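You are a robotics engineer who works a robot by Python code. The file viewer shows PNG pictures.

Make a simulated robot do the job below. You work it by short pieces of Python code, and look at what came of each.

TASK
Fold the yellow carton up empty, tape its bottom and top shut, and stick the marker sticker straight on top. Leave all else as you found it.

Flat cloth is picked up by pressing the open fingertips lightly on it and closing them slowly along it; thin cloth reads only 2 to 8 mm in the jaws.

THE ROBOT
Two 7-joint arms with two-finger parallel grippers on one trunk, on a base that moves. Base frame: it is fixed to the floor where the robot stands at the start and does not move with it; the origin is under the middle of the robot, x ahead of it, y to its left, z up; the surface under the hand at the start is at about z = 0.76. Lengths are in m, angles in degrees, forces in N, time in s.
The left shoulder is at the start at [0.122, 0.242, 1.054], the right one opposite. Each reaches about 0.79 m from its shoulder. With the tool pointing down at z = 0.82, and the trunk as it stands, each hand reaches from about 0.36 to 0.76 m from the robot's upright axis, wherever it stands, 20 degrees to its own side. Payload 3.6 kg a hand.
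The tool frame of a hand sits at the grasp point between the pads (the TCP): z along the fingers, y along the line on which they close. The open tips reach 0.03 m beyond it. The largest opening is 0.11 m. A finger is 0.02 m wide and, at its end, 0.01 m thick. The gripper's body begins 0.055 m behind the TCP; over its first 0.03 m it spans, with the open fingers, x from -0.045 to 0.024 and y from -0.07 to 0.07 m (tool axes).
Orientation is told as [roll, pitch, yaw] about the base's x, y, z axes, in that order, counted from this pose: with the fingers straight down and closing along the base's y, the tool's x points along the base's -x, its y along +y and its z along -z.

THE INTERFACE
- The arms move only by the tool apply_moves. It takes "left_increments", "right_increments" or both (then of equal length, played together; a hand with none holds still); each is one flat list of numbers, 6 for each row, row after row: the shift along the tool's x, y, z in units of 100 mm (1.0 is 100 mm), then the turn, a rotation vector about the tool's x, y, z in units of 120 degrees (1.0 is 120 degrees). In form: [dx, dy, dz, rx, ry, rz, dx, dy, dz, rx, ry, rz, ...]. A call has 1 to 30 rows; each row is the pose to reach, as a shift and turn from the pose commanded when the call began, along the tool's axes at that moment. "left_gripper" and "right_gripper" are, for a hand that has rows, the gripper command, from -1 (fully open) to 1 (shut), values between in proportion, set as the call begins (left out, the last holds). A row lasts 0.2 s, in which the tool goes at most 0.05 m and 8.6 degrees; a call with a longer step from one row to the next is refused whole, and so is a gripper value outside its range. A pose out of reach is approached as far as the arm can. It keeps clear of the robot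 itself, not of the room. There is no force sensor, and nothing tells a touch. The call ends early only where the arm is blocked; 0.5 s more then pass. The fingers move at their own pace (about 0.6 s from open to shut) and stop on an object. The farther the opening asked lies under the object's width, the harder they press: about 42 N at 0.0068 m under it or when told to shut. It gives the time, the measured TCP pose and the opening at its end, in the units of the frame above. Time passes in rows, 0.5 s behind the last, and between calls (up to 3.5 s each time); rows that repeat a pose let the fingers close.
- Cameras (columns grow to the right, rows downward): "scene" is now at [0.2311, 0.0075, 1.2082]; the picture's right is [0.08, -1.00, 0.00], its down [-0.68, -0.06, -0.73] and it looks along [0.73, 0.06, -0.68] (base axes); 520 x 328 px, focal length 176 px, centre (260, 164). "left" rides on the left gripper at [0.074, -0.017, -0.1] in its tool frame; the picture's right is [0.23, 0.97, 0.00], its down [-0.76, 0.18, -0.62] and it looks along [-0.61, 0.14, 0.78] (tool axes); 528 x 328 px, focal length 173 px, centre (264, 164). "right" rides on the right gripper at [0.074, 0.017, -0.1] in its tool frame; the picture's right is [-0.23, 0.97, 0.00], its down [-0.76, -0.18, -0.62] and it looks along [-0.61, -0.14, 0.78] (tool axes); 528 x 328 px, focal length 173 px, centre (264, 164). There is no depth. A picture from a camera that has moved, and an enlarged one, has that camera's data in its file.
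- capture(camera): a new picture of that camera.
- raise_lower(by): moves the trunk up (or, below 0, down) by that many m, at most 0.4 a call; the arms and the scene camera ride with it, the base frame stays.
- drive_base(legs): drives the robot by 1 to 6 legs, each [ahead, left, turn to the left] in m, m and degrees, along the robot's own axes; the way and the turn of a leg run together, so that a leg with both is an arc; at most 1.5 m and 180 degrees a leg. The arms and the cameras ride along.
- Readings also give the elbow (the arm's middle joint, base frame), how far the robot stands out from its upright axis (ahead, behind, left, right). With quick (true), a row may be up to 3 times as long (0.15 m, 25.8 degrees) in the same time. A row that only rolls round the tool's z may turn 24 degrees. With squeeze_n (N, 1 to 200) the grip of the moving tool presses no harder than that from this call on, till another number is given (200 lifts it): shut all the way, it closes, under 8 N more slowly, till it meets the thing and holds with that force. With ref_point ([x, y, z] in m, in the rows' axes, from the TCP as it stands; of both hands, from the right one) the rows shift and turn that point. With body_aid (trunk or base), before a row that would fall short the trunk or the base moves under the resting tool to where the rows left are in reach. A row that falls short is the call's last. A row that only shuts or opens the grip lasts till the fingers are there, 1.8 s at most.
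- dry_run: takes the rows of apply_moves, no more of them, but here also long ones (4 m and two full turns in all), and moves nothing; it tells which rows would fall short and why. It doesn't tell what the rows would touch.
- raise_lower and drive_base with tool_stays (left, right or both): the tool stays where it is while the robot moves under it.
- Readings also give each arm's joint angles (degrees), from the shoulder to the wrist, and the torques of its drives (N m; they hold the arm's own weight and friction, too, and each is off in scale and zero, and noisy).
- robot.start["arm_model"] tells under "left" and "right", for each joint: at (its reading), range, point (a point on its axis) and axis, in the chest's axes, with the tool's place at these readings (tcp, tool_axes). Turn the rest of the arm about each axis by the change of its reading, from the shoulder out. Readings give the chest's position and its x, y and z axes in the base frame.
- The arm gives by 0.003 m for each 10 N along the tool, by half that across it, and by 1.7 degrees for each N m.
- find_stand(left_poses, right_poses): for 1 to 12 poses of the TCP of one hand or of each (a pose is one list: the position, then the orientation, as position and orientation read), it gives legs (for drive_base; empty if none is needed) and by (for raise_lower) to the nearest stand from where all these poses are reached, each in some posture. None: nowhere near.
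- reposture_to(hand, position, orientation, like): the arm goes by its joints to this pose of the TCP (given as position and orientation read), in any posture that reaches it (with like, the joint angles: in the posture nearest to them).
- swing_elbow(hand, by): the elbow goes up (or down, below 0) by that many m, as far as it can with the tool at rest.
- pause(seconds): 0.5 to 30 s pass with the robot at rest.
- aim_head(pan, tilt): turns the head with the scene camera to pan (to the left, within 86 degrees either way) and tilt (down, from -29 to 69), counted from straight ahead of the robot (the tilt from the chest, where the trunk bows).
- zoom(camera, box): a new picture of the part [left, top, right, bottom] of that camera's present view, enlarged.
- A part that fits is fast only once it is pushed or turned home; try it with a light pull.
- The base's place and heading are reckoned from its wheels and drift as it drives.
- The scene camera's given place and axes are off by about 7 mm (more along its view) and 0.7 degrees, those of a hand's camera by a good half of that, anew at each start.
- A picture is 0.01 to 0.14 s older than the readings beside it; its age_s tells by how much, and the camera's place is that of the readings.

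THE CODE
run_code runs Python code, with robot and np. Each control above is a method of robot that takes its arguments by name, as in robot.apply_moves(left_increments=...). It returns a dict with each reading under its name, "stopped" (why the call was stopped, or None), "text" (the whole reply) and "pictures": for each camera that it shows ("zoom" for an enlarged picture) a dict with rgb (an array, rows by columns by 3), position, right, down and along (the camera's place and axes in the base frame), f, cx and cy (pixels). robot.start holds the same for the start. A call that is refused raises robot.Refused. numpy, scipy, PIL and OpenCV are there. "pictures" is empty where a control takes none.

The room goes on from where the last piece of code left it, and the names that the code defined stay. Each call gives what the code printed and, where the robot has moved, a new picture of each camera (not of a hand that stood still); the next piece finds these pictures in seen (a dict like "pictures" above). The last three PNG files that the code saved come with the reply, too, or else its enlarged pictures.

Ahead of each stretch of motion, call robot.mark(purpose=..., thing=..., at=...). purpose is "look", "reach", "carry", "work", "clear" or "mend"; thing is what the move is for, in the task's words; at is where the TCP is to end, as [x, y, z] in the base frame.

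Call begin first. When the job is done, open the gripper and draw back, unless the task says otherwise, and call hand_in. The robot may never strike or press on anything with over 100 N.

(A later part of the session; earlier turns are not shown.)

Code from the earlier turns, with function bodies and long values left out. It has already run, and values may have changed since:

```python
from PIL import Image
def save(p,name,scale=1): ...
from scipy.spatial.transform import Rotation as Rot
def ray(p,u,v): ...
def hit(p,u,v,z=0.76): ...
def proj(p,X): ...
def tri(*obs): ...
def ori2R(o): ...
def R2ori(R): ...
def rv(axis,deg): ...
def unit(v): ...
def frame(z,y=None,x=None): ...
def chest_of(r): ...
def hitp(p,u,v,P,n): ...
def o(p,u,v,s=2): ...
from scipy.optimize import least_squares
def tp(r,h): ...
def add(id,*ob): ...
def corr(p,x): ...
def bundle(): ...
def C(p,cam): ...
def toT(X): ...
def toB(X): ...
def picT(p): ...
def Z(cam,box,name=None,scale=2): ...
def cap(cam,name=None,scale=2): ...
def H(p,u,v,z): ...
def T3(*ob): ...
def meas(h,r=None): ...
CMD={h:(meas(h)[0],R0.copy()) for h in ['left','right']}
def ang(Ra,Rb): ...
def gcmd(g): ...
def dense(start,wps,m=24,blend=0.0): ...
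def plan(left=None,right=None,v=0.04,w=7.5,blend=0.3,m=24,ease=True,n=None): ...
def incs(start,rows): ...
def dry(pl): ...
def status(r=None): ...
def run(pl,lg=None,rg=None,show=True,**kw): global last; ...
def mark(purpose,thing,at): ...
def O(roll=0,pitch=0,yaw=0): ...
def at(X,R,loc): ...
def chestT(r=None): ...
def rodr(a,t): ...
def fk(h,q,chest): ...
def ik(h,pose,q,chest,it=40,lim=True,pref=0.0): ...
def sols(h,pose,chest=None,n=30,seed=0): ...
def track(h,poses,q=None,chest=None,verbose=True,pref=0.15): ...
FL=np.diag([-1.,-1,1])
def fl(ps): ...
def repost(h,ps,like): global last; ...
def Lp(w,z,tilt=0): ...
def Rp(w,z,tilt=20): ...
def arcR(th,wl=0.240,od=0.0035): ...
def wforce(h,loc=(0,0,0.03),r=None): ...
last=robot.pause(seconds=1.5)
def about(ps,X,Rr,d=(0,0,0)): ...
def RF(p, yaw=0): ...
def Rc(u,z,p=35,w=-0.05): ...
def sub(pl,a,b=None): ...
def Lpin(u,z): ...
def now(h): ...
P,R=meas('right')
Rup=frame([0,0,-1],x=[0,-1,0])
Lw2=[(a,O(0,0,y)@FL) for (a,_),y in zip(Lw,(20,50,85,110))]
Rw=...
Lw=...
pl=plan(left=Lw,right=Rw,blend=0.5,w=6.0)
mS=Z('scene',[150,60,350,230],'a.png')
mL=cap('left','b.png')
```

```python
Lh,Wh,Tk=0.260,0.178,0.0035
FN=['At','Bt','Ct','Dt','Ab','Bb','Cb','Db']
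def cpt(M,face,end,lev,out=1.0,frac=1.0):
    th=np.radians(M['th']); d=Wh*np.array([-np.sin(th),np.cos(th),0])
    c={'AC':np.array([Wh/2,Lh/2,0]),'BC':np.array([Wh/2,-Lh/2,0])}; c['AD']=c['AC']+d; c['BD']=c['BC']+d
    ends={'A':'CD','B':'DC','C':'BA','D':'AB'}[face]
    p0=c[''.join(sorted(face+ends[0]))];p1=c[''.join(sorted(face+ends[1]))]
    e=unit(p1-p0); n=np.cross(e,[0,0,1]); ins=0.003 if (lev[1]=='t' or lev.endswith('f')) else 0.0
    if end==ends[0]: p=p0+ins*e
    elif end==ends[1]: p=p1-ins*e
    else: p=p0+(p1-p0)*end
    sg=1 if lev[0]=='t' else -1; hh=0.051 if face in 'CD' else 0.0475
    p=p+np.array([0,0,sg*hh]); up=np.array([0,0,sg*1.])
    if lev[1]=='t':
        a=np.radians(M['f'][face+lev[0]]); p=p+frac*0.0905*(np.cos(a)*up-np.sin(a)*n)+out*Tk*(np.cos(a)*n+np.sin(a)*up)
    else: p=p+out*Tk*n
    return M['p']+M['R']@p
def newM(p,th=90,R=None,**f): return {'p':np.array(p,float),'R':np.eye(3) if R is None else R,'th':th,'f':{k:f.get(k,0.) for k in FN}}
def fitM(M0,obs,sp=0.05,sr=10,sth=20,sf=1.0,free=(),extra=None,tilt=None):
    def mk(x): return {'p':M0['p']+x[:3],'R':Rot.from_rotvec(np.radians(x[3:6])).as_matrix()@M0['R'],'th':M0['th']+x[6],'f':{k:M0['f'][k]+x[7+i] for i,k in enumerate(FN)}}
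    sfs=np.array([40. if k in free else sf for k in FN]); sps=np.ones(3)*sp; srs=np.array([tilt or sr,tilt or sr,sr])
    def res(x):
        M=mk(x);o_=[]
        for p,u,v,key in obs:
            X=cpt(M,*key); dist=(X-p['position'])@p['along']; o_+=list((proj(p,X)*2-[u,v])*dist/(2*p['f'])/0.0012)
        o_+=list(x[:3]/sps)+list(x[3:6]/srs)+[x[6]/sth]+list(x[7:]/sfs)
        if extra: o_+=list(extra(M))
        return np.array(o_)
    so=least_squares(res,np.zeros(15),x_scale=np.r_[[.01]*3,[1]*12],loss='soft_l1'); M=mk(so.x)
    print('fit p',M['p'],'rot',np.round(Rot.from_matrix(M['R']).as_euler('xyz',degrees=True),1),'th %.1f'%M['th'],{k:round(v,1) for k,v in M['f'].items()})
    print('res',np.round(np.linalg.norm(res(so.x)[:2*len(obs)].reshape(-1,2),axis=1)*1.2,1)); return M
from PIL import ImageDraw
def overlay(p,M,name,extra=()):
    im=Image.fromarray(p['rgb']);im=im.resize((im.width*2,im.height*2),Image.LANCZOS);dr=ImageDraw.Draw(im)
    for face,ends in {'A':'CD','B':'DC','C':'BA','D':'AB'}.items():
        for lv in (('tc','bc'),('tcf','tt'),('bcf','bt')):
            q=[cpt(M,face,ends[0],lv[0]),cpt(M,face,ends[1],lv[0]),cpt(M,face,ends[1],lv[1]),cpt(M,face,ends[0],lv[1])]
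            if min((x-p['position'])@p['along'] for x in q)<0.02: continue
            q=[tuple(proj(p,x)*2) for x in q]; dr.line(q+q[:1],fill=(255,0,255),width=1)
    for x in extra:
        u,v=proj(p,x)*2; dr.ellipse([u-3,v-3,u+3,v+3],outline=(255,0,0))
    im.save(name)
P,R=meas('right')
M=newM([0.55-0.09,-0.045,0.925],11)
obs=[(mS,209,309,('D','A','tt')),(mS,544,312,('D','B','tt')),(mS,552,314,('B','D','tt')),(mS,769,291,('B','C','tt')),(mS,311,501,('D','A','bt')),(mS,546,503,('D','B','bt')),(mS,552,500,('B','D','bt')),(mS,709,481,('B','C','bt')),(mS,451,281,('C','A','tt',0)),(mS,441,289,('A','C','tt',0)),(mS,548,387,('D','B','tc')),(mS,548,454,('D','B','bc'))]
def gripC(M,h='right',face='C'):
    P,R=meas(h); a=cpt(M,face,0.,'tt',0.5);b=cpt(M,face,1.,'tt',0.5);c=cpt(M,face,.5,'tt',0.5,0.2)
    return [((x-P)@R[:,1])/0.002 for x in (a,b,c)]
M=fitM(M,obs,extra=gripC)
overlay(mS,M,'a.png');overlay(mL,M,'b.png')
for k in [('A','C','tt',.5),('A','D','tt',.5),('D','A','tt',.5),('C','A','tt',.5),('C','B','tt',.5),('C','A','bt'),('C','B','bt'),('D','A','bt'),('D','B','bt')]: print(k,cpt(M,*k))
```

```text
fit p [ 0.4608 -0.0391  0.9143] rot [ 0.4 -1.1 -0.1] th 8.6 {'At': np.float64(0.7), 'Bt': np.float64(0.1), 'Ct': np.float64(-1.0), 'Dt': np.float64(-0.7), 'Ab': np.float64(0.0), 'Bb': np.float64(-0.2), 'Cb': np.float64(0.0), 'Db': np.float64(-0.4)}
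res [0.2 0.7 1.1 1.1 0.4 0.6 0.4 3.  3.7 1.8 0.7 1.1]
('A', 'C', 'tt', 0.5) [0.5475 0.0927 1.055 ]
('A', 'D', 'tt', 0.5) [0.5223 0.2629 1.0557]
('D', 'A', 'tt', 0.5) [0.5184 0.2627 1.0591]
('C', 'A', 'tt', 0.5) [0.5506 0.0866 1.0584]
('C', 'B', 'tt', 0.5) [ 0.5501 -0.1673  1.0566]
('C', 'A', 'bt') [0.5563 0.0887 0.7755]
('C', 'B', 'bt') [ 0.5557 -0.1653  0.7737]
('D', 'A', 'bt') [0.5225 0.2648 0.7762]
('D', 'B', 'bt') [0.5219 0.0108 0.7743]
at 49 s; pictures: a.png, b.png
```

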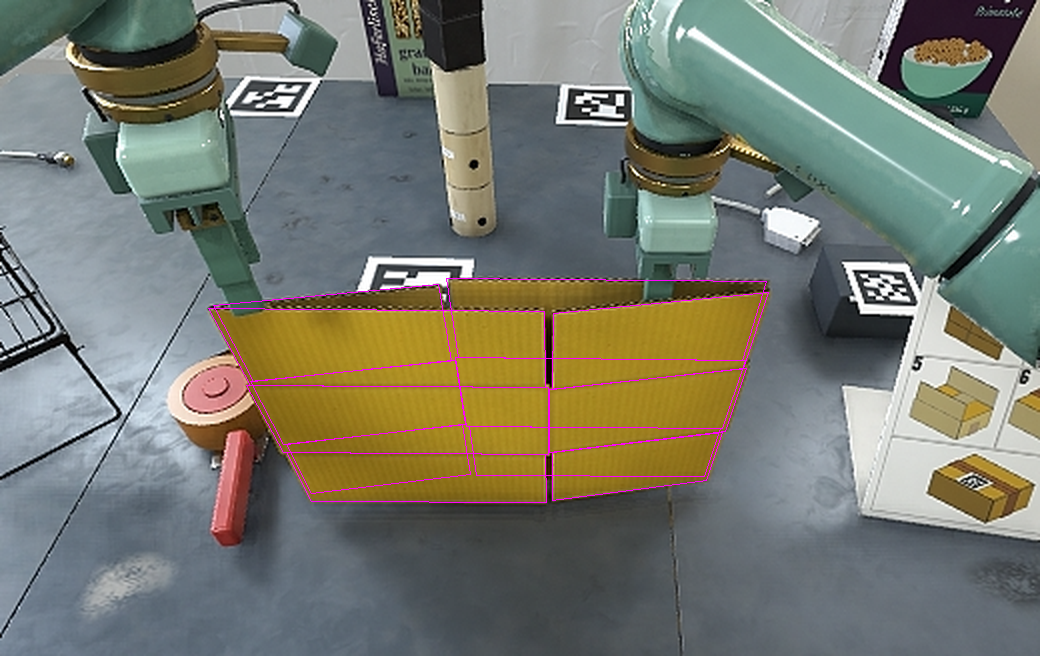

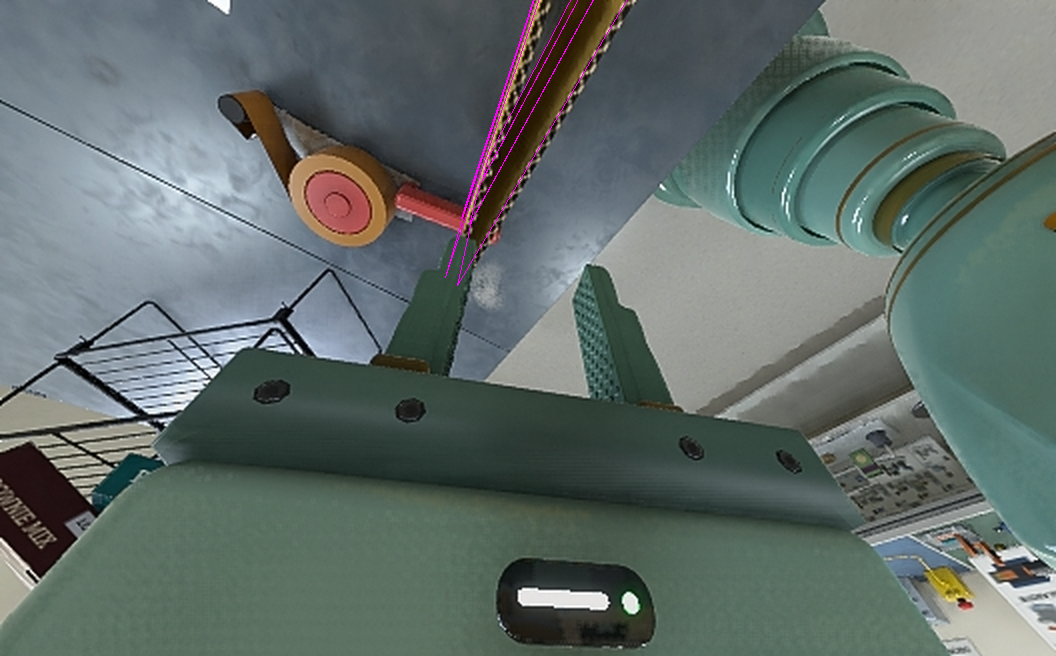

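```python
def LA(M,dist,ztip,off=0.0):
    a=cpt(M,'A','C','tt',.5);b=cpt(M,'A','D','tt',.5);e=unit((b-a)*[1,1,0]);n=np.cross(e,[0,0,1])
    X=a+e*(dist-0.003)+n*off; X[2]=ztip+0.03
    return X,frame([0,0,-1],x=-e)
Lw=[LA(M,0.072,1.066,0.005)]
print(Lw[0][0],R2ori(Lw[0][1]@FL))
pl=plan(left=Lw,v=0.025)
mark('reach','yellow carton',Lw[-1][0]); run(pl,lg=gcmd(0.02))
mS=Z('scene',[195,100,265,150],'a.png'); mL=Z('left',[215,40,335,190],'b.png')
```

```text
[0.5424 0.1617 1.096 ] [  0.       0.     -81.5509]
left P [0.5416 0.1623 1.0955] err mm [-0.7  0.5 -0.5] rot err [0.1 0.1 0. ] w 0.0198 q [78.6, 23.9, -57.9, 80.8, 127.9, -145.6, -154.6] elb [0.34 0.35 1.19]
right P [ 0.5508 -0.081   1.0493] err mm [ 0.8 -1.  -0.7] rot err [0.1 0.  0. ] w 0.0026 q [77.7, 12.9, -63.7, 71.3, 114.3, -131.8, 9.5] elb [ 0.35 -0.28  1.18]
t 50.4 stopped None chest [0.0347 0.0007 1.2629]
at 50 s; pictures: scene, left, a.png, b.png
```

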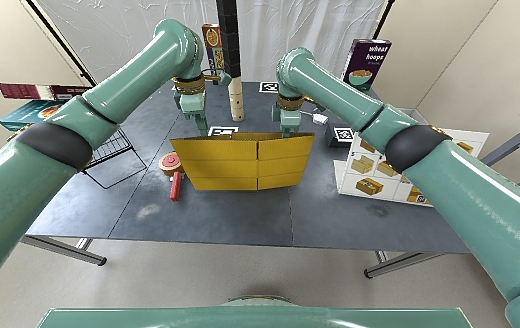

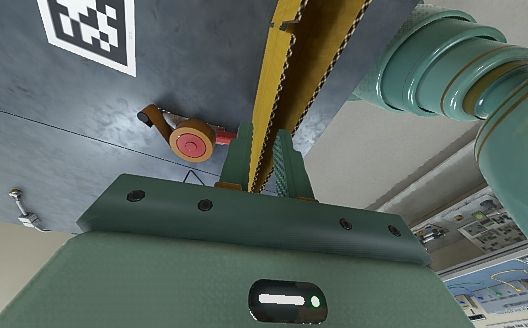

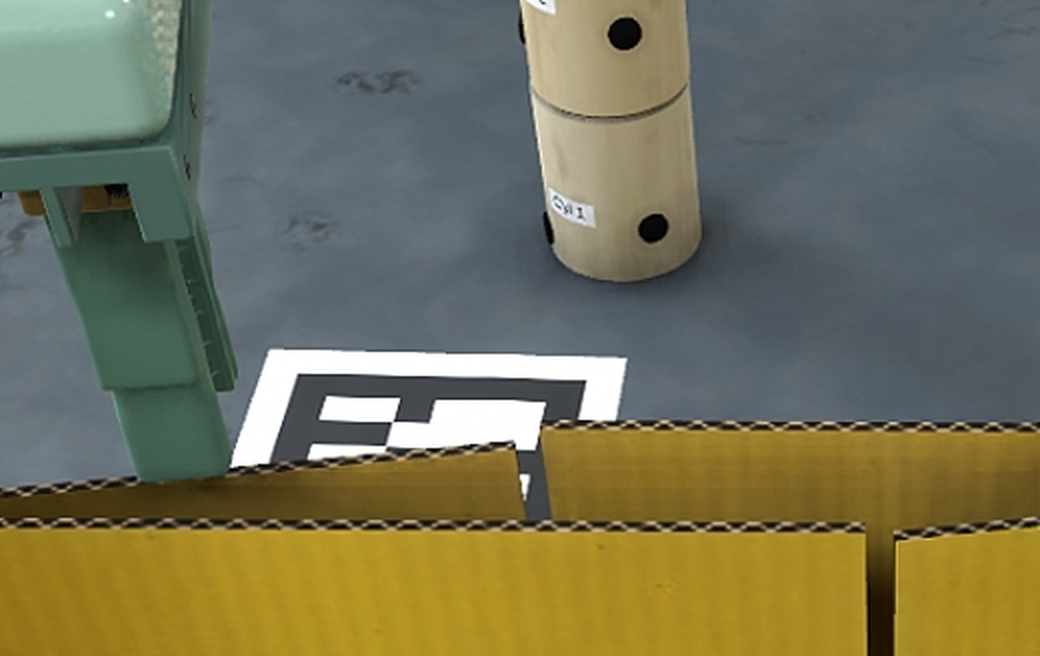

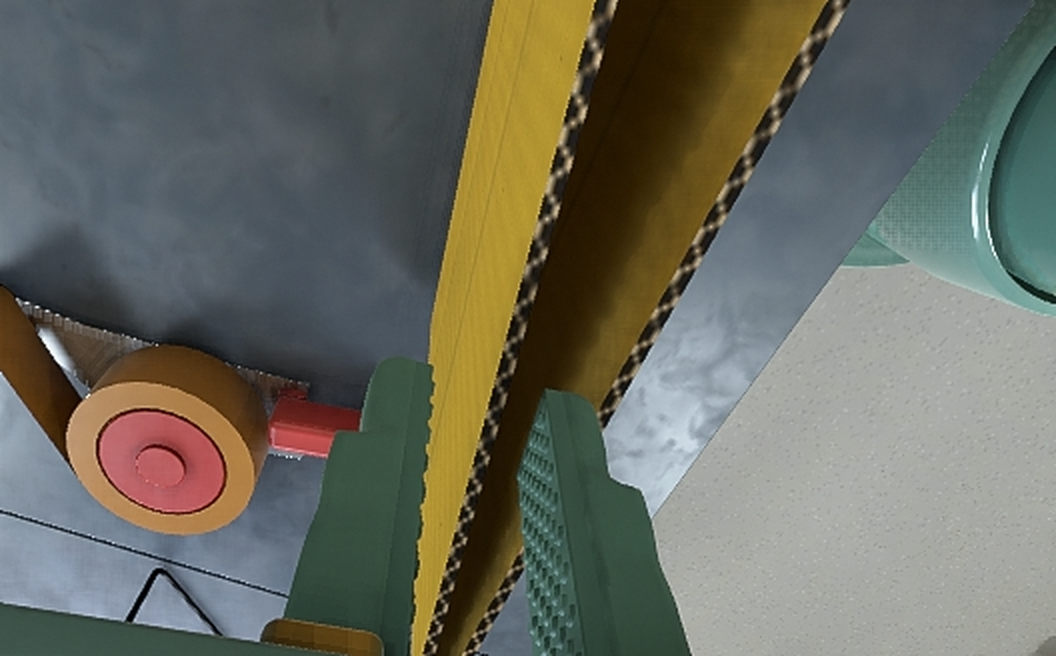

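```python
P,R=meas('left')
for n,u,v,z in [('A',510,365,1.055),('A',478,475,1.055),('D',620,385,1.059),('D',516,568,1.059),('padI',547,390,P[2]-0.03),('padO',432,365,P[2]-0.03),('padI2',518,477,P[2]-0.03)]:
    print(n,R.T@(H(mL,u,v,z)-P))
```

```text
A [0.0068 0.0056 0.0405]
A [-0.0206  0.0053  0.0405]
D [0.0094 0.0276 0.0365]
D [-0.0422  0.0197  0.0366]
padI [0.0082 0.0122 0.03  ]
padO [ 0.0084 -0.0102  0.03  ]
padI2 [-0.0124  0.0119  0.03  ]
at 50 s; pictures: none, as the robot has not moved
```

```python
P0,Ra=CMD['left']
L1=(P0+np.array([0,0,-0.029])-0.0005*Ra[:,1],Ra); L2=(L1[0]+0.0052*Ra[:,1],Ra)
mark('reach','yellow carton',L2[0])
run(plan(left=[L1],v=0.014),show=False)
run({'left':[L2,L2]},lg=1)
mS=Z('scene',[150,60,350,230],'a.png'); mL=Z('left',[215,40,335,190],'b.png')
```

```text
left P [0.5366 0.1603 1.0661] err mm [-1.1 -0.7 -0.9] rot err [ 0.1 -0.1  0.3] w 0.0021 q [73.6, 23.8, -56.0, 82.6, 122.1, -143.4, -156.5] elb [0.34 0.35 1.17]
right P [ 0.5506 -0.0814  1.049 ] err mm [ 0.6 -1.4 -1. ] rot err [-0.   0.2  0. ] w 0.0026 q [77.7, 12.9, -63.7, 71.2, 114.5, -131.9, 9.3] elb [ 0.35 -0.28  1.18]
t 52.4 stopped None chest [0.0347 0.0007 1.2629]
at 52 s; pictures: scene, left, a.png, b.png
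```

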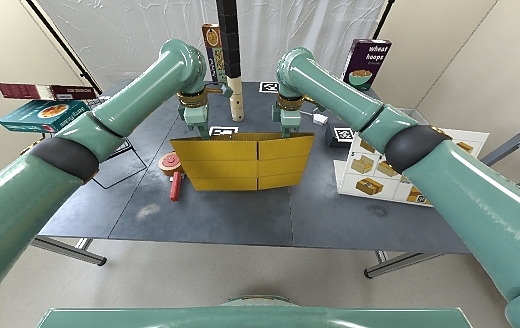

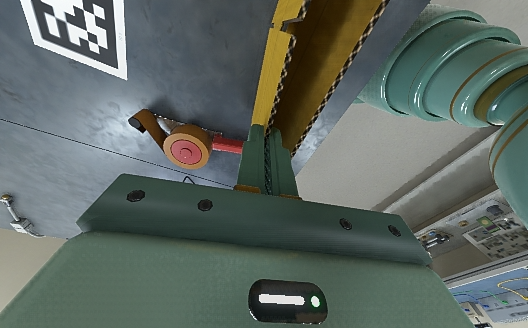

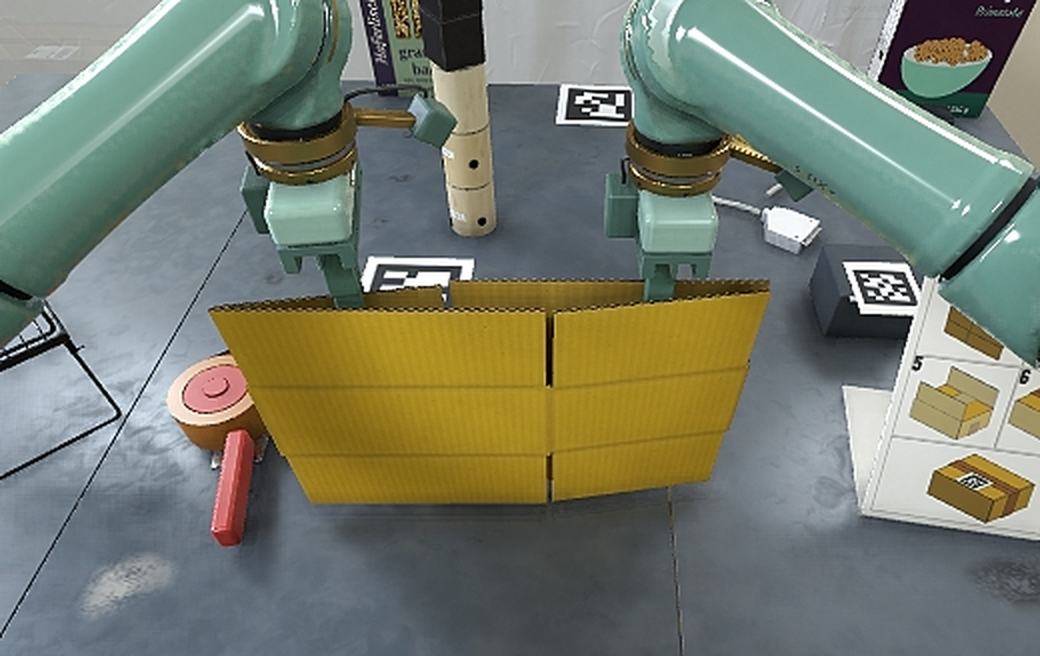

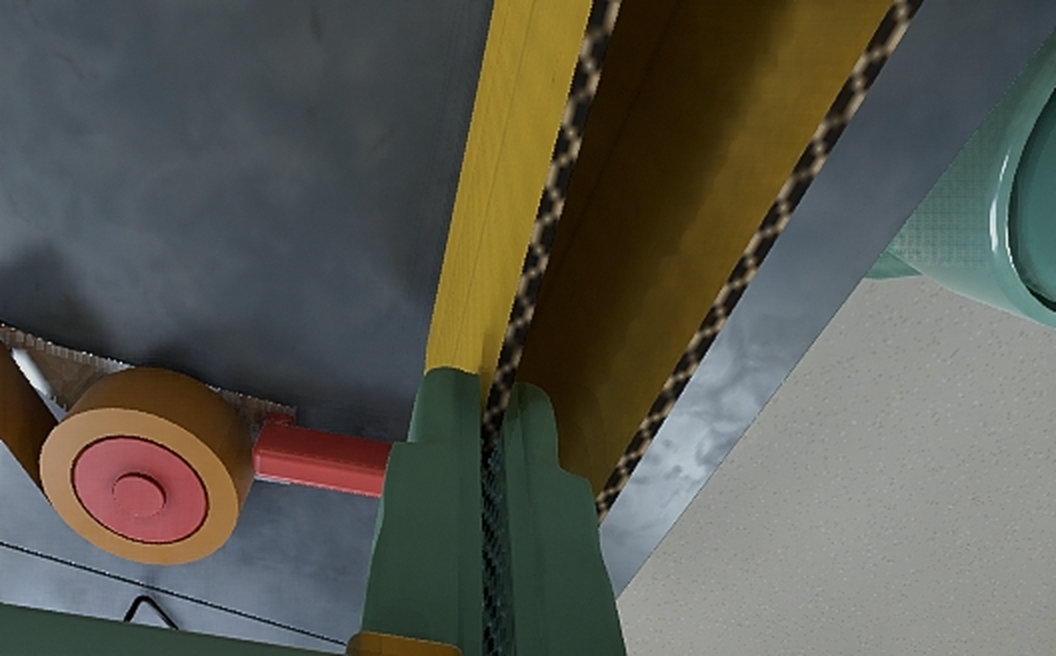

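```python
Xh=cpt(M,'C','A','tc',0); print(Xh)
L0=CMD['left'];R0_=CMD['right']; th0=8.8
def openpose(th,d): 
    return about(L0,Xh,rv([0,0,1],th-th0),d),(R0_[0]+np.array(d),R0_[1])
seq=[(t,(0.005*s_,0.05*s_,0)) for t,s_ in zip(np.linspace(15,107,12),np.linspace(0.08,1,12))]
Lw,Rw=zip(*[openpose(t,d) for t,d in seq])
pl=plan(left=list(Lw),right=list(Rw),w=6.5,blend=0,m=6)
dry(pl)
mark('work','yellow carton',Lw[-1][0]); run(pl)
print(wforce('left'),last['left_joint torques'])
mS=Z('scene',[170,80,370,250],'a.png'); mR=cap('right','b.png')
```

```text
[0.5491 0.0903 0.9679]
DRY 17 every row is in reach
left P [0.4855 0.1197 1.0673] err mm [-0.2  0.8  0.3] rot err [ 0.3  0.1 -0.1] w 0.0021 q [87.4, 28.4, -80.0, 94.8, 124.5, -119.9, -57.1] elb [0.34 0.36 1.23]
right P [ 0.5557 -0.0293  1.0499] err mm [ 0.7  0.7 -0.1] rot err [ 0.1 -0.4 -0.5] w 0.0026 q [79.3, 4.3, -64.4, 62.7, 110.5, -129.1, 8.7] elb [ 0.36 -0.24  1.19]
t 56.3 stopped None chest [0.0346 0.0008 1.2628]
[ 2.0657  0.1081 -0.001 ] [18.49, -0.35, 10.28, 0.2, -0.42, -0.13, 0.16]
at 56 s; pictures: scene, right, left, a.png, b.png
```

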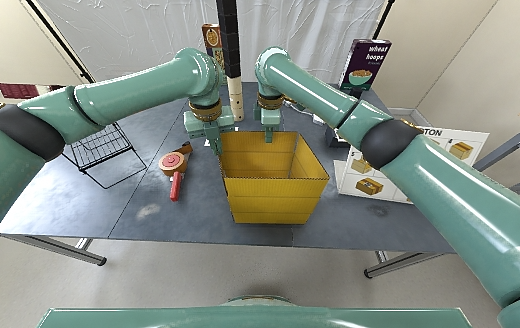

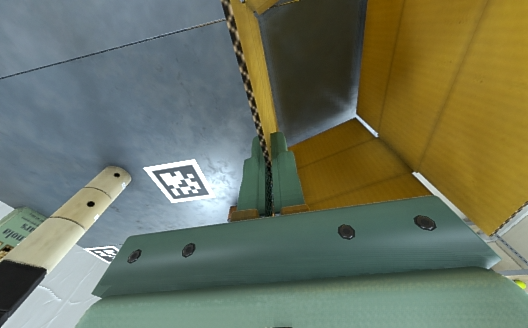

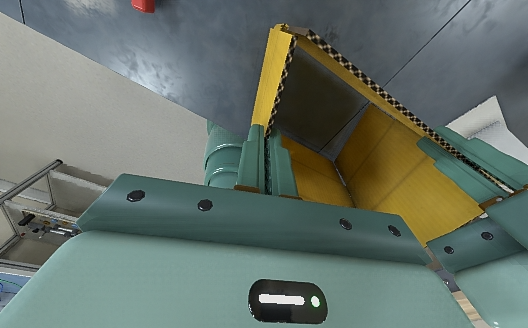

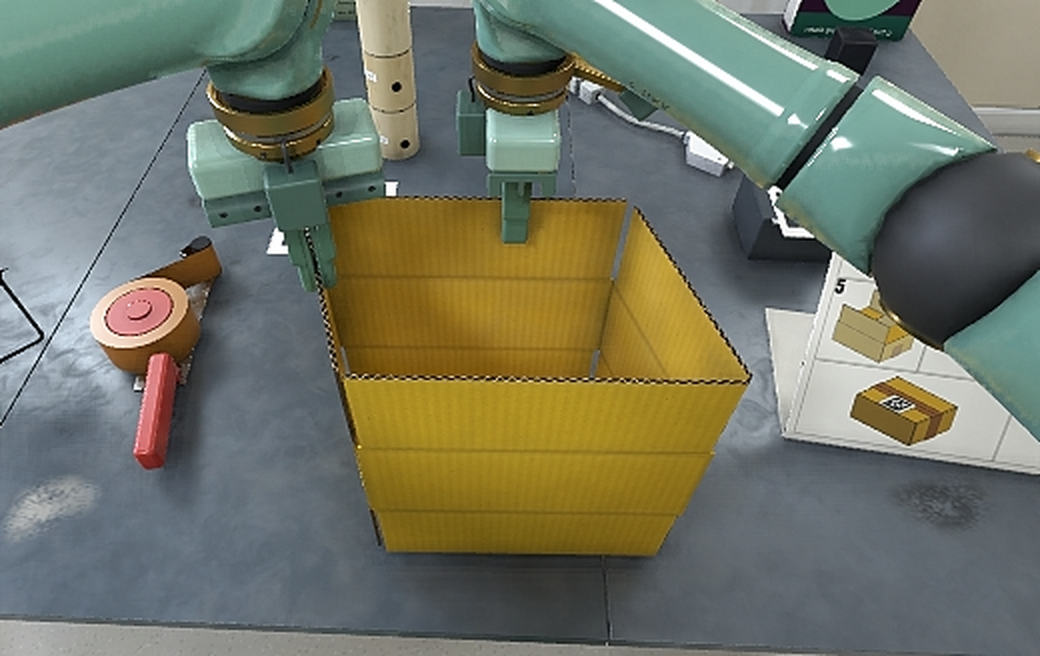

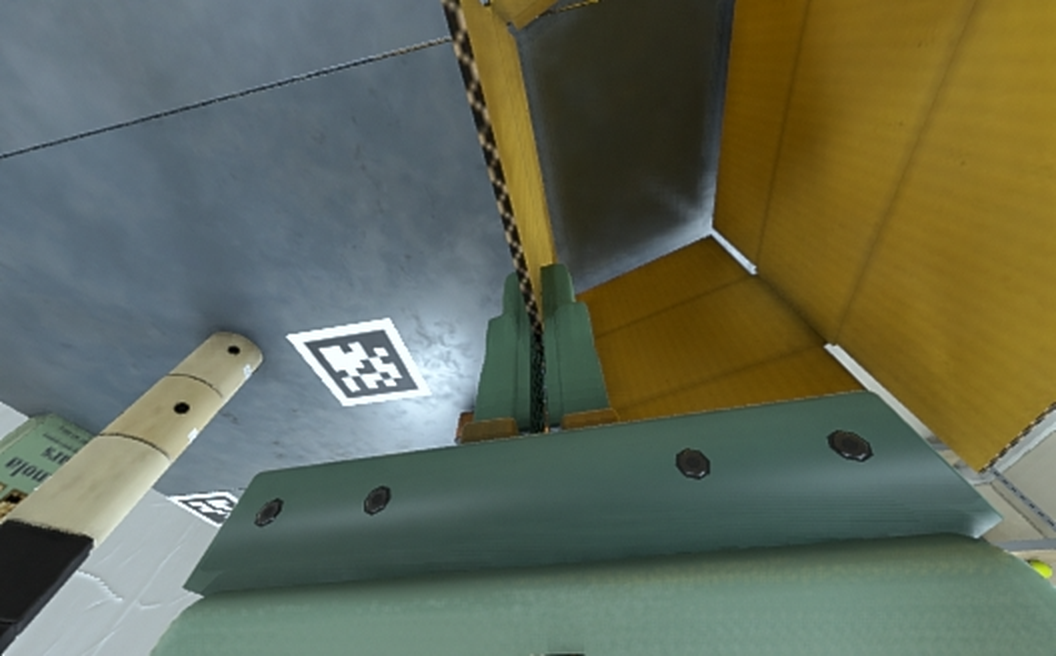

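```python
M=newM([0.466,0.011,0.914],107)
obs=[(mS,345,380,('D','A','tt')),(mS,751,381,('D','B','tt')),(mS,386,552,('D','A','bt')),(mS,656,555,('D','B','bt')),(mS,627,202,('C','B','tt',0)),(mS,633,208,('B','C','tt',0)),(mS,714,453,('D','B','tc')),(mS,358,448,('D','A','tc')),(mS,679,517,('D','B','bc')),(mS,371,511,('D','A','bc')),(mR,711,235,('A','D','bt',0)),(mR,982,471,('D','A','tt',0))]
M=fitM(M,obs,extra=gripC)
overlay(mS,M,'a.png');overlay(mR,M,'b.png')
for k in [('C','A','bt'),('C','B','bt'),('D','A','bt'),('D','B','bt')]: print(k,cpt(M,*k))
```

```text
fit p [0.4648 0.0117 0.9178] rot [ 0.9 -0.  -0.3] th 107.4 {'At': np.float64(-0.0), 'Bt': np.float64(-0.3), 'Ct': np.float64(-0.2), 'Dt': np.float64(-0.8), 'Ab': np.float64(-0.2), 'Bb': np.float64(0.0), 'Cb': np.float64(0.0), 'Db': np.float64(-0.1)}
res [1.1 1.9 0.1 1.9 0.4 0.3 0.5 1.  3.  1.7 0.9 1.4]
('C', 'A', 'bt') [0.5581 0.1403 0.7783]
('C', 'B', 'bt') [ 0.5567 -0.1137  0.7744]
('D', 'A', 'bt') [0.3807 0.0879 0.7773]
('D', 'B', 'bt') [ 0.3794 -0.1661  0.7735]
at 56 s; pictures: a.png, b.png
```

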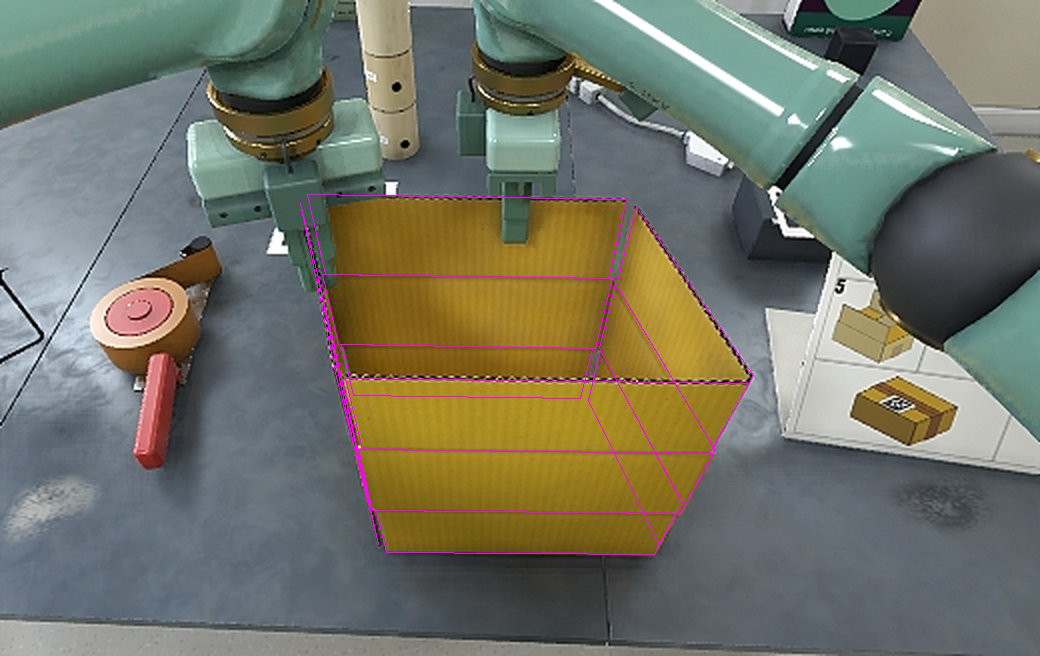

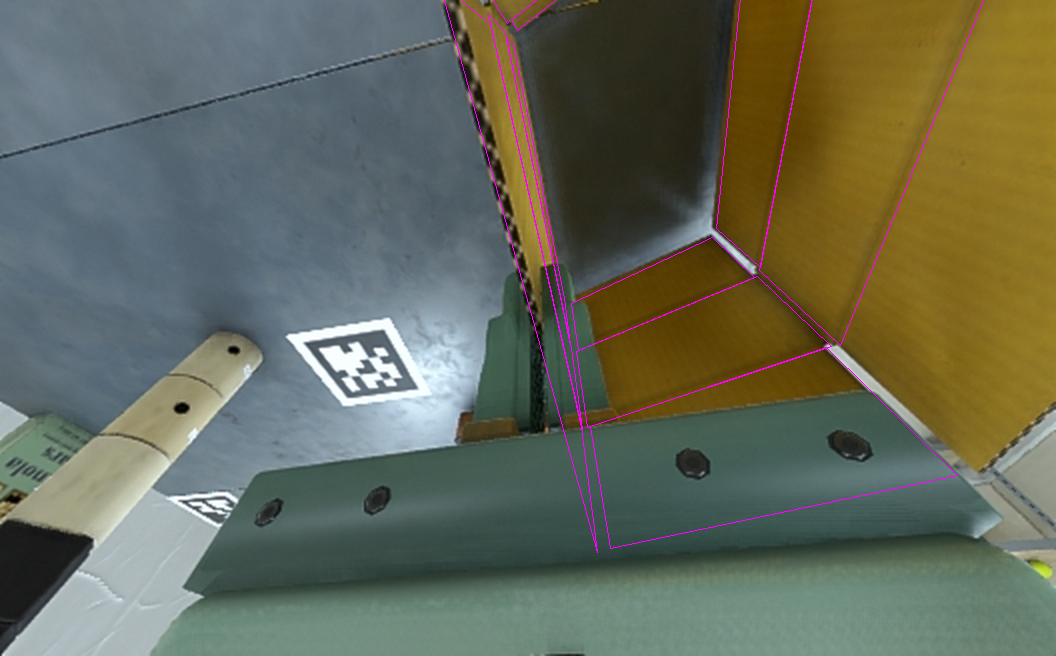

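```python
La,Ra_=openpose(96,(0.005,0.05,-0.005)); Lb,Rb=openpose(89.6,(0.005,0.05,-0.0155))
Xp=[0.55,0.0,0.76]; Rr=rv([1,0,0],-0.6)
Lb=about(Lb,Xp,Rr);Rb=about(Rb,Xp,Rr)
pl=plan(left=[La,Lb],right=[Ra_,Rb],w=5,v=0.008)
mark('carry','yellow carton',Lb[0]); run(pl)
print(wforce('left'),last['left_joint torques'],last['right_joint torques'])
L3=(Lb[0]+[-0.004,-0.006,0],Lb[1])
mark('clear','yellow carton',L3[0]); run({'left':[Lb,L3]},lg=gcmd(0.035))
mS=Z('scene',[170,80,370,250],'a.png'); mR=cap('right','b.png'); mL=cap('left','c.png')
```

```text
left P [0.4815 0.1432 1.0502] err mm [-1.  -0.2  0.2] rot err [ 0.3 -0.1  0.2] w 0.0021 q [82.1, 32.3, -75.7, 97.6, 121.8, -121.5, -75.8] elb [0.33 0.39 1.21]
right P [ 0.5558 -0.0273  1.0349] err mm [ 0.8 -0.2  0.1] rot err [ 0.3 -0.4 -0.4] w 0.0026 q [77.9, 3.7, -64.6, 62.0, 107.8, -127.4, 7.1] elb [ 0.36 -0.23  1.18]
t 58.0 stopped None chest [0.0343 0.0008 1.2629]
[ 0.3568 -0.0952  0.0015] [17.21, -0.06, 9.49, 0.32, -0.06, 0.0, 0.0] [17.08, -2.23, 4.51, 2.63, 0.37, -0.09, -0.15]
left P [0.4776 0.1384 1.0496] err mm [-0.9  1.  -0.4] rot err [ 0.1  0.  -0.1] w 0.0355 q [82.0, 32.0, -76.0, 98.4, 121.6, -121.2, -74.9] elb [0.33 0.38 1.2 ]
right P [ 0.5547 -0.0285  1.034 ] err mm [-0.3 -1.3 -0.8] rot err [ 0.4 -0.1  0.4] w 0.0026 q [77.9, 3.6, -64.6, 61.8, 108.2, -127.8, 6.5] elb [ 0.36 -0.23  1.18]
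t 58.9 stopped None chest [0.0343 0.0006 1.2629]
at 59 s; pictures: scene, right, left, a.png, b.png, c.png
```

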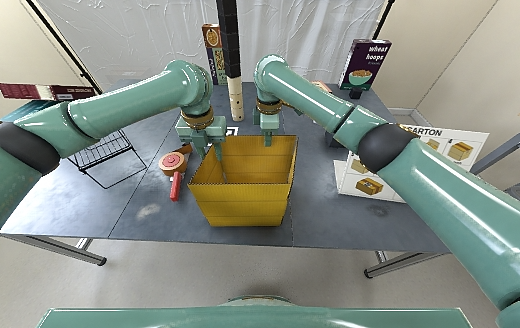

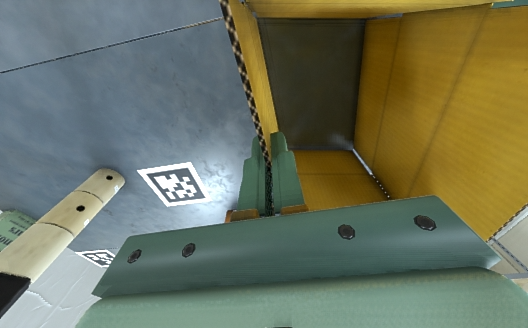

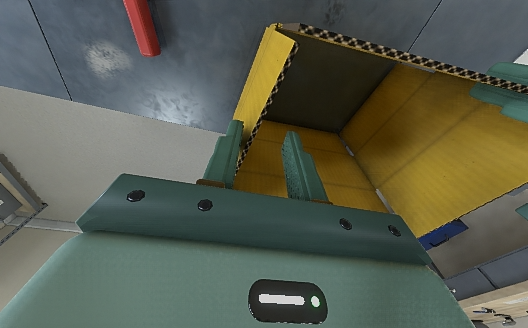

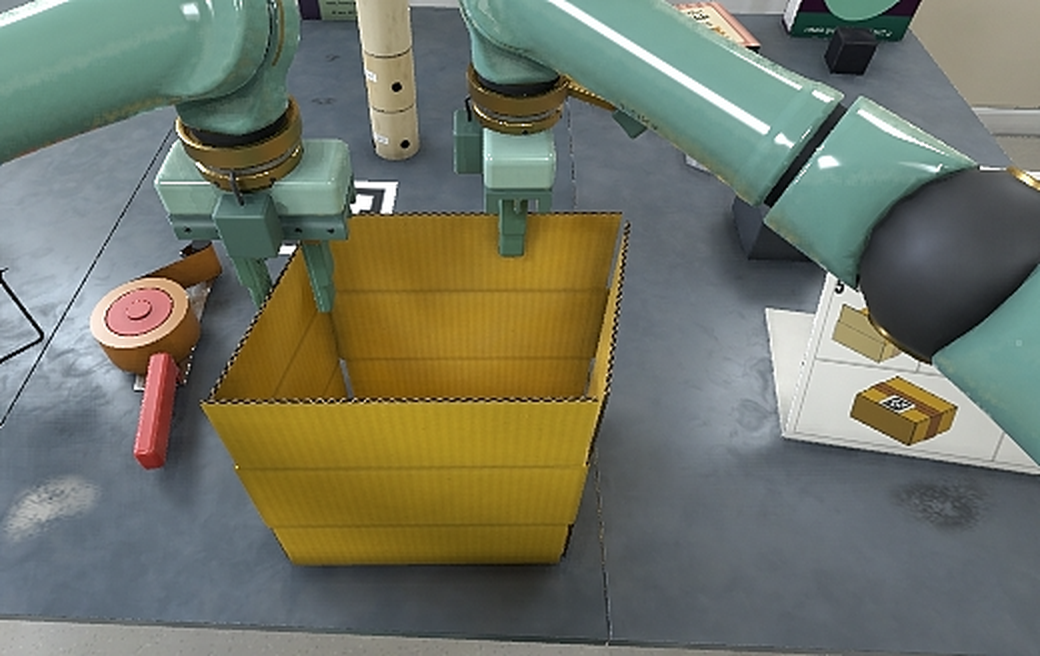

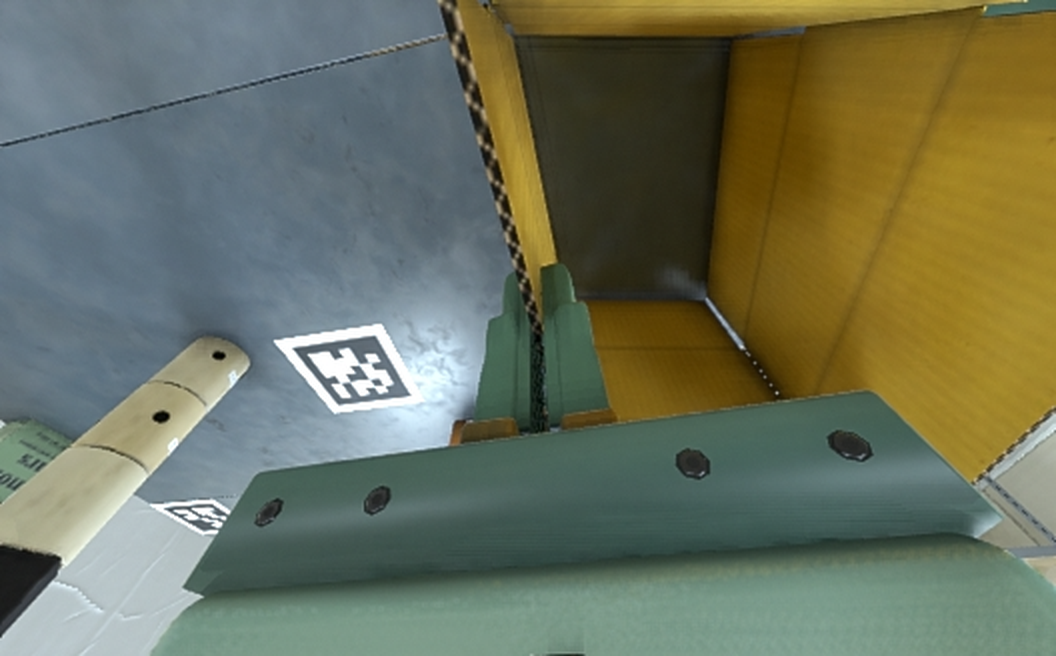

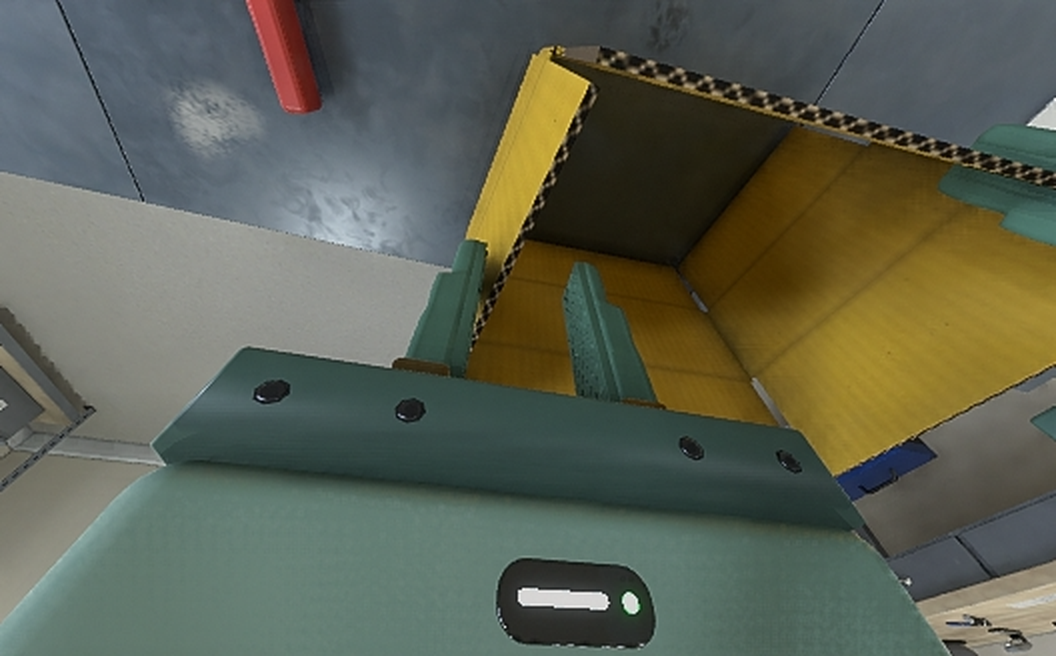

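```python
M=newM([0.466,0.011,0.902],85)
obs=[(mS,202,404,('D','A','tt')),(mS,600,402,('D','B','tt')),(mS,292,564,('D','A','bt')),(mS,560,563,('D','B','bt')),(mS,623,214,('C','B','tt',0)),(mS,589,465,('D','B','tc')),(mS,235,466,('D','A','tc')),(mS,573,525,('D','B','bc')),(mS,269,527,('D','A','bc')),(mR,706,298,('A','D','bt',0)),(mR,975,483,('D','A','tt',0)),(mL,590,82,('A','C','tt')),(mL,602,46,('C','A','tt')),(mL,677,266,('D','B','bt',0))]
M=fitM(M,obs,extra=gripC)
overlay(mS,M,'a.png');overlay(mL,M,'b.png')
for k in [('C','A','bt'),('C','B','bt'),('D','A','bt'),('D','B','bt'),('A',0.45,'tt'),('A',0.45,'tc')]: print(k,cpt(M,*k))
P,R=meas('left'); print(P+R@np.array([0,-0.0177,0.03]))
```

```text
fit p [0.4631 0.0097 0.9039] rot [ 0.3 -0.2  0.6] th 77.0 {'At': np.float64(3.5), 'Bt': np.float64(0.0), 'Ct': np.float64(-0.4), 'Dt': np.float64(-2.2), 'Ab': np.float64(0.7), 'Bb': np.float64(0.0), 'Cb': np.float64(0.0), 'Db': np.float64(0.2)}
res [ 0.4  1.9  2.2  0.9  0.7  0.6  2.1  1.7  1.3  1.8 55.9  1.5  0.2  2.7]
('C', 'A', 'bt') [0.5549 0.1384 0.7635]
('C', 'B', 'bt') [ 0.5575 -0.1156  0.7621]
('D', 'A', 'bt') [0.3744 0.1764 0.7629]
('D', 'B', 'bt') [ 0.377  -0.0776  0.7616]
('A', 0.45, 'tt') [0.4716 0.155  1.0428]
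('A', 0.45, 'tc') [0.4731 0.1609 0.9523]
[0.4779 0.1558 1.0194]
at 59 s; pictures: a.png, b.png
```

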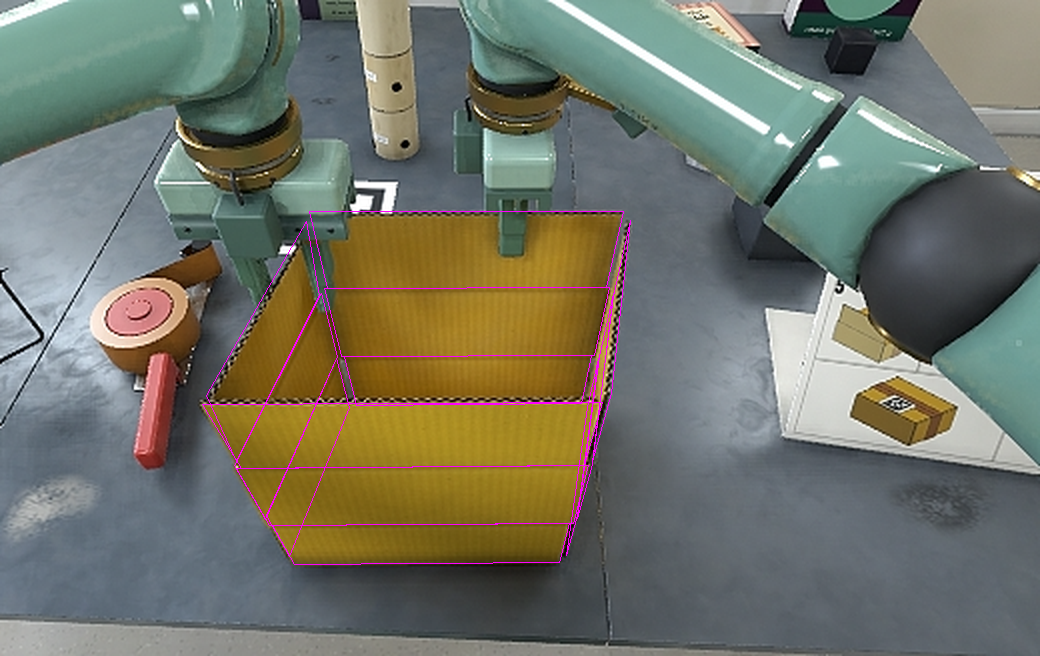

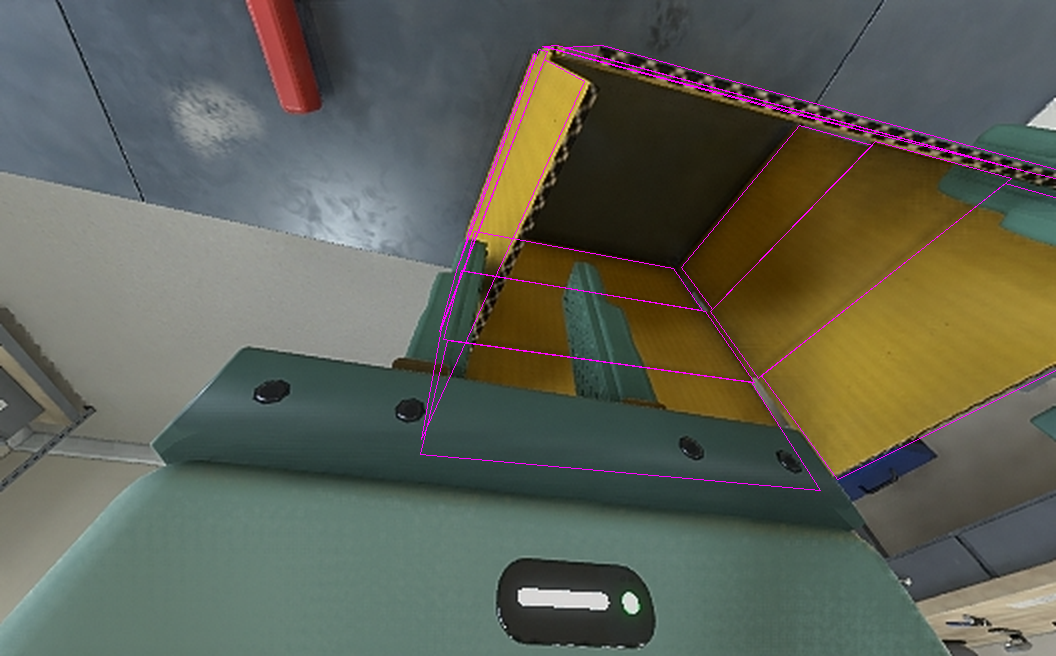

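```python
gF=0.035
def foldpose(Hn,inw,phi,r,tilt,Rbase,g=gF):
    """Hn: point on the hinge; inw: level unit vector into the box; the outer fingertip rides on the flap's outer face"""
    a=np.radians(phi); up=np.array([0,0,1.]); inw=np.array(inw,float)
    d=np.cos(a)*up+np.sin(a)*inw; n=np.sin(a)*up-np.cos(a)*inw
    R=rv(np.cross(-up,inw),tilt)@Rbase; sy=-np.sign(R[:,1]@inw)
    return at(np.array(Hn)+r*d+(Tk+0.0055)*n,R,[0,sy*(g/2+0.005),0.025])
HA=np.array([0.452,0.1397,0.951])
Lw=[foldpose(HA,[0,-1,0],p,r_,t,O()@FL) for p,r_,t in [(5,0.073,2),(20,0.072,5),(40,0.07,8),(60,0.07,11),(80,0.07,13),(100,0.07,15),(120,0.07,15)]]
pl=plan(left=Lw,v=0.014,blend=0.3,m=8); dry(pl)
mark('work','yellow carton',Lw[-1][0]); run(pl)
print(wforce('left'),last['left_joint torques'])
m1=Z('scene',[170,80,370,250],'a.png'); mR=cap('right')
L4=foldpose(HA,[0,-1,0],50,0.075,12,O()@FL)
run(plan(left=[foldpose(HA,[0,-1,0],85,0.07,15,O()@FL),L4],v=0.022))
mS=Z('scene',[170,80,370,250],'b.png'); mL=cap('left','c.png')
```

```text
DRY 13 every row is in reach
STOPPED time: 61.5
left_position: [0.5817, 0.3059, 1.0105]
left_orientation: [10.7, -0.2, 169.6]
left_width: 0.0355
left_joint angles: [72.8, 26.1, -72.2, 100.5, 110.7, -110.1, -72.9]
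left_joint torques: [16.99, -0.6, 10.58, 1.88, -0.13, 0.28, -0.03]
left_elbow: [0.5221, 0.6181, 1.1584]
right_position: [0.664, 0.1871, 1.034]
right_orientation: [2.3, 0.1, 77.9]
right_width: 0.0026
right_joint angles: [78.7, 3.4, -64.3, 58.8, 111.1, -129.4, 6.1]
right_joint torques: [16.68, -2.74, 4.45, 2.58, 0.47, 0.45, 0.03]
right_elbow: [0.4258, 0.0326, 1.1802]
left joints allow a turn about the tool's z of: [120.0, -290.0]
trunk travel left (down, up): [-0.374, 0.389]
robot x, y, heading: [0.1253, 0.3376, -11.8]
stands out: [0.617, 0.297, 0.422, 0.311]
chest position: [0.1591, 0.3329, 1.26]
chest axes: [[0.9743, -0.2066, -0.0902], [0.2075, 0.9782, -0.0003], [0.0883, -0.0185, 0.9959]]
head pan, tilt: [0.1, 50.0]
stopped in row 11 (left hand): the arm was blocked; the commanded pose is now the measured one
left P [0.4531 0.063  1.0105] err mm [ 1.1  3.7 56.7] rot err [4.3 0.3 1.5] w 0.0355 q [72.8, 26.1, -72.2, 100.5, 110.7, -110.1, -72.9] elb [0.33 0.36 1.16]
right P [ 0.5582 -0.0362  1.034 ] err mm [ 3.2 -9.1 -0.8] rot err [ 0.5  2.3 -0.2] w 0.0026 q [78.7, 3.4, -64.3, 58.8, 111.1, -129.4, 6.1] elb [ 0.36 -0.24  1.18]
t 61.5 stopped stopped in row 11 (left hand): the arm was blocked; the commanded pose is now the measured one chest [0.034  0.0019 1.26  ]
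Traceback (most recent call last):
  File "code54", line 12, in <module>
    mark('work','yellow carton',Lw[-1][0]); run(pl)
                                            ~~~^^^^
  File "code21", line 63, in run
    print('STOPPED',last['text']); status(); raise RuntimeError('stopped')
                                             ^^^^^^^^^^^^^^^^^^^^^^^^^^^^^
RuntimeError: stopped
at 61 s; pictures: scene, right, left
```

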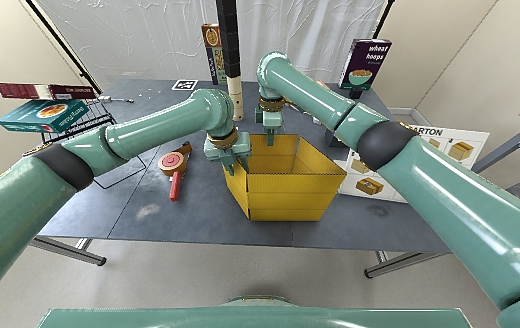

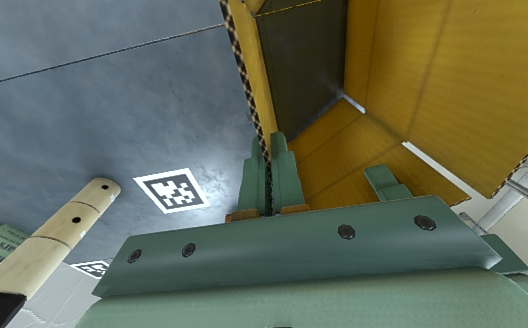

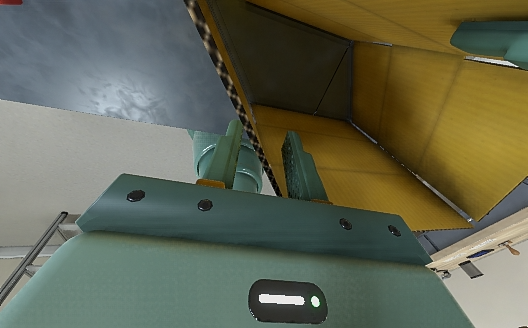

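```python
CMD['left']=meas('left')
print(wforce('left'),wforce('right'),now('left')[0],now('right')[0])
mS=Z('scene',[170,80,370,250],'a.png'); mR=cap('right','b.png'); mL=cap('left','c.png')
```

```text
[ 1.321  -1.8577  0.3562] [-0.9296  2.2795  0.0318] [0.4555 0.0608 1.0116] [ 0.5585 -0.0371  1.0354]
at 61 s; pictures: a.png, b.png, c.png
```

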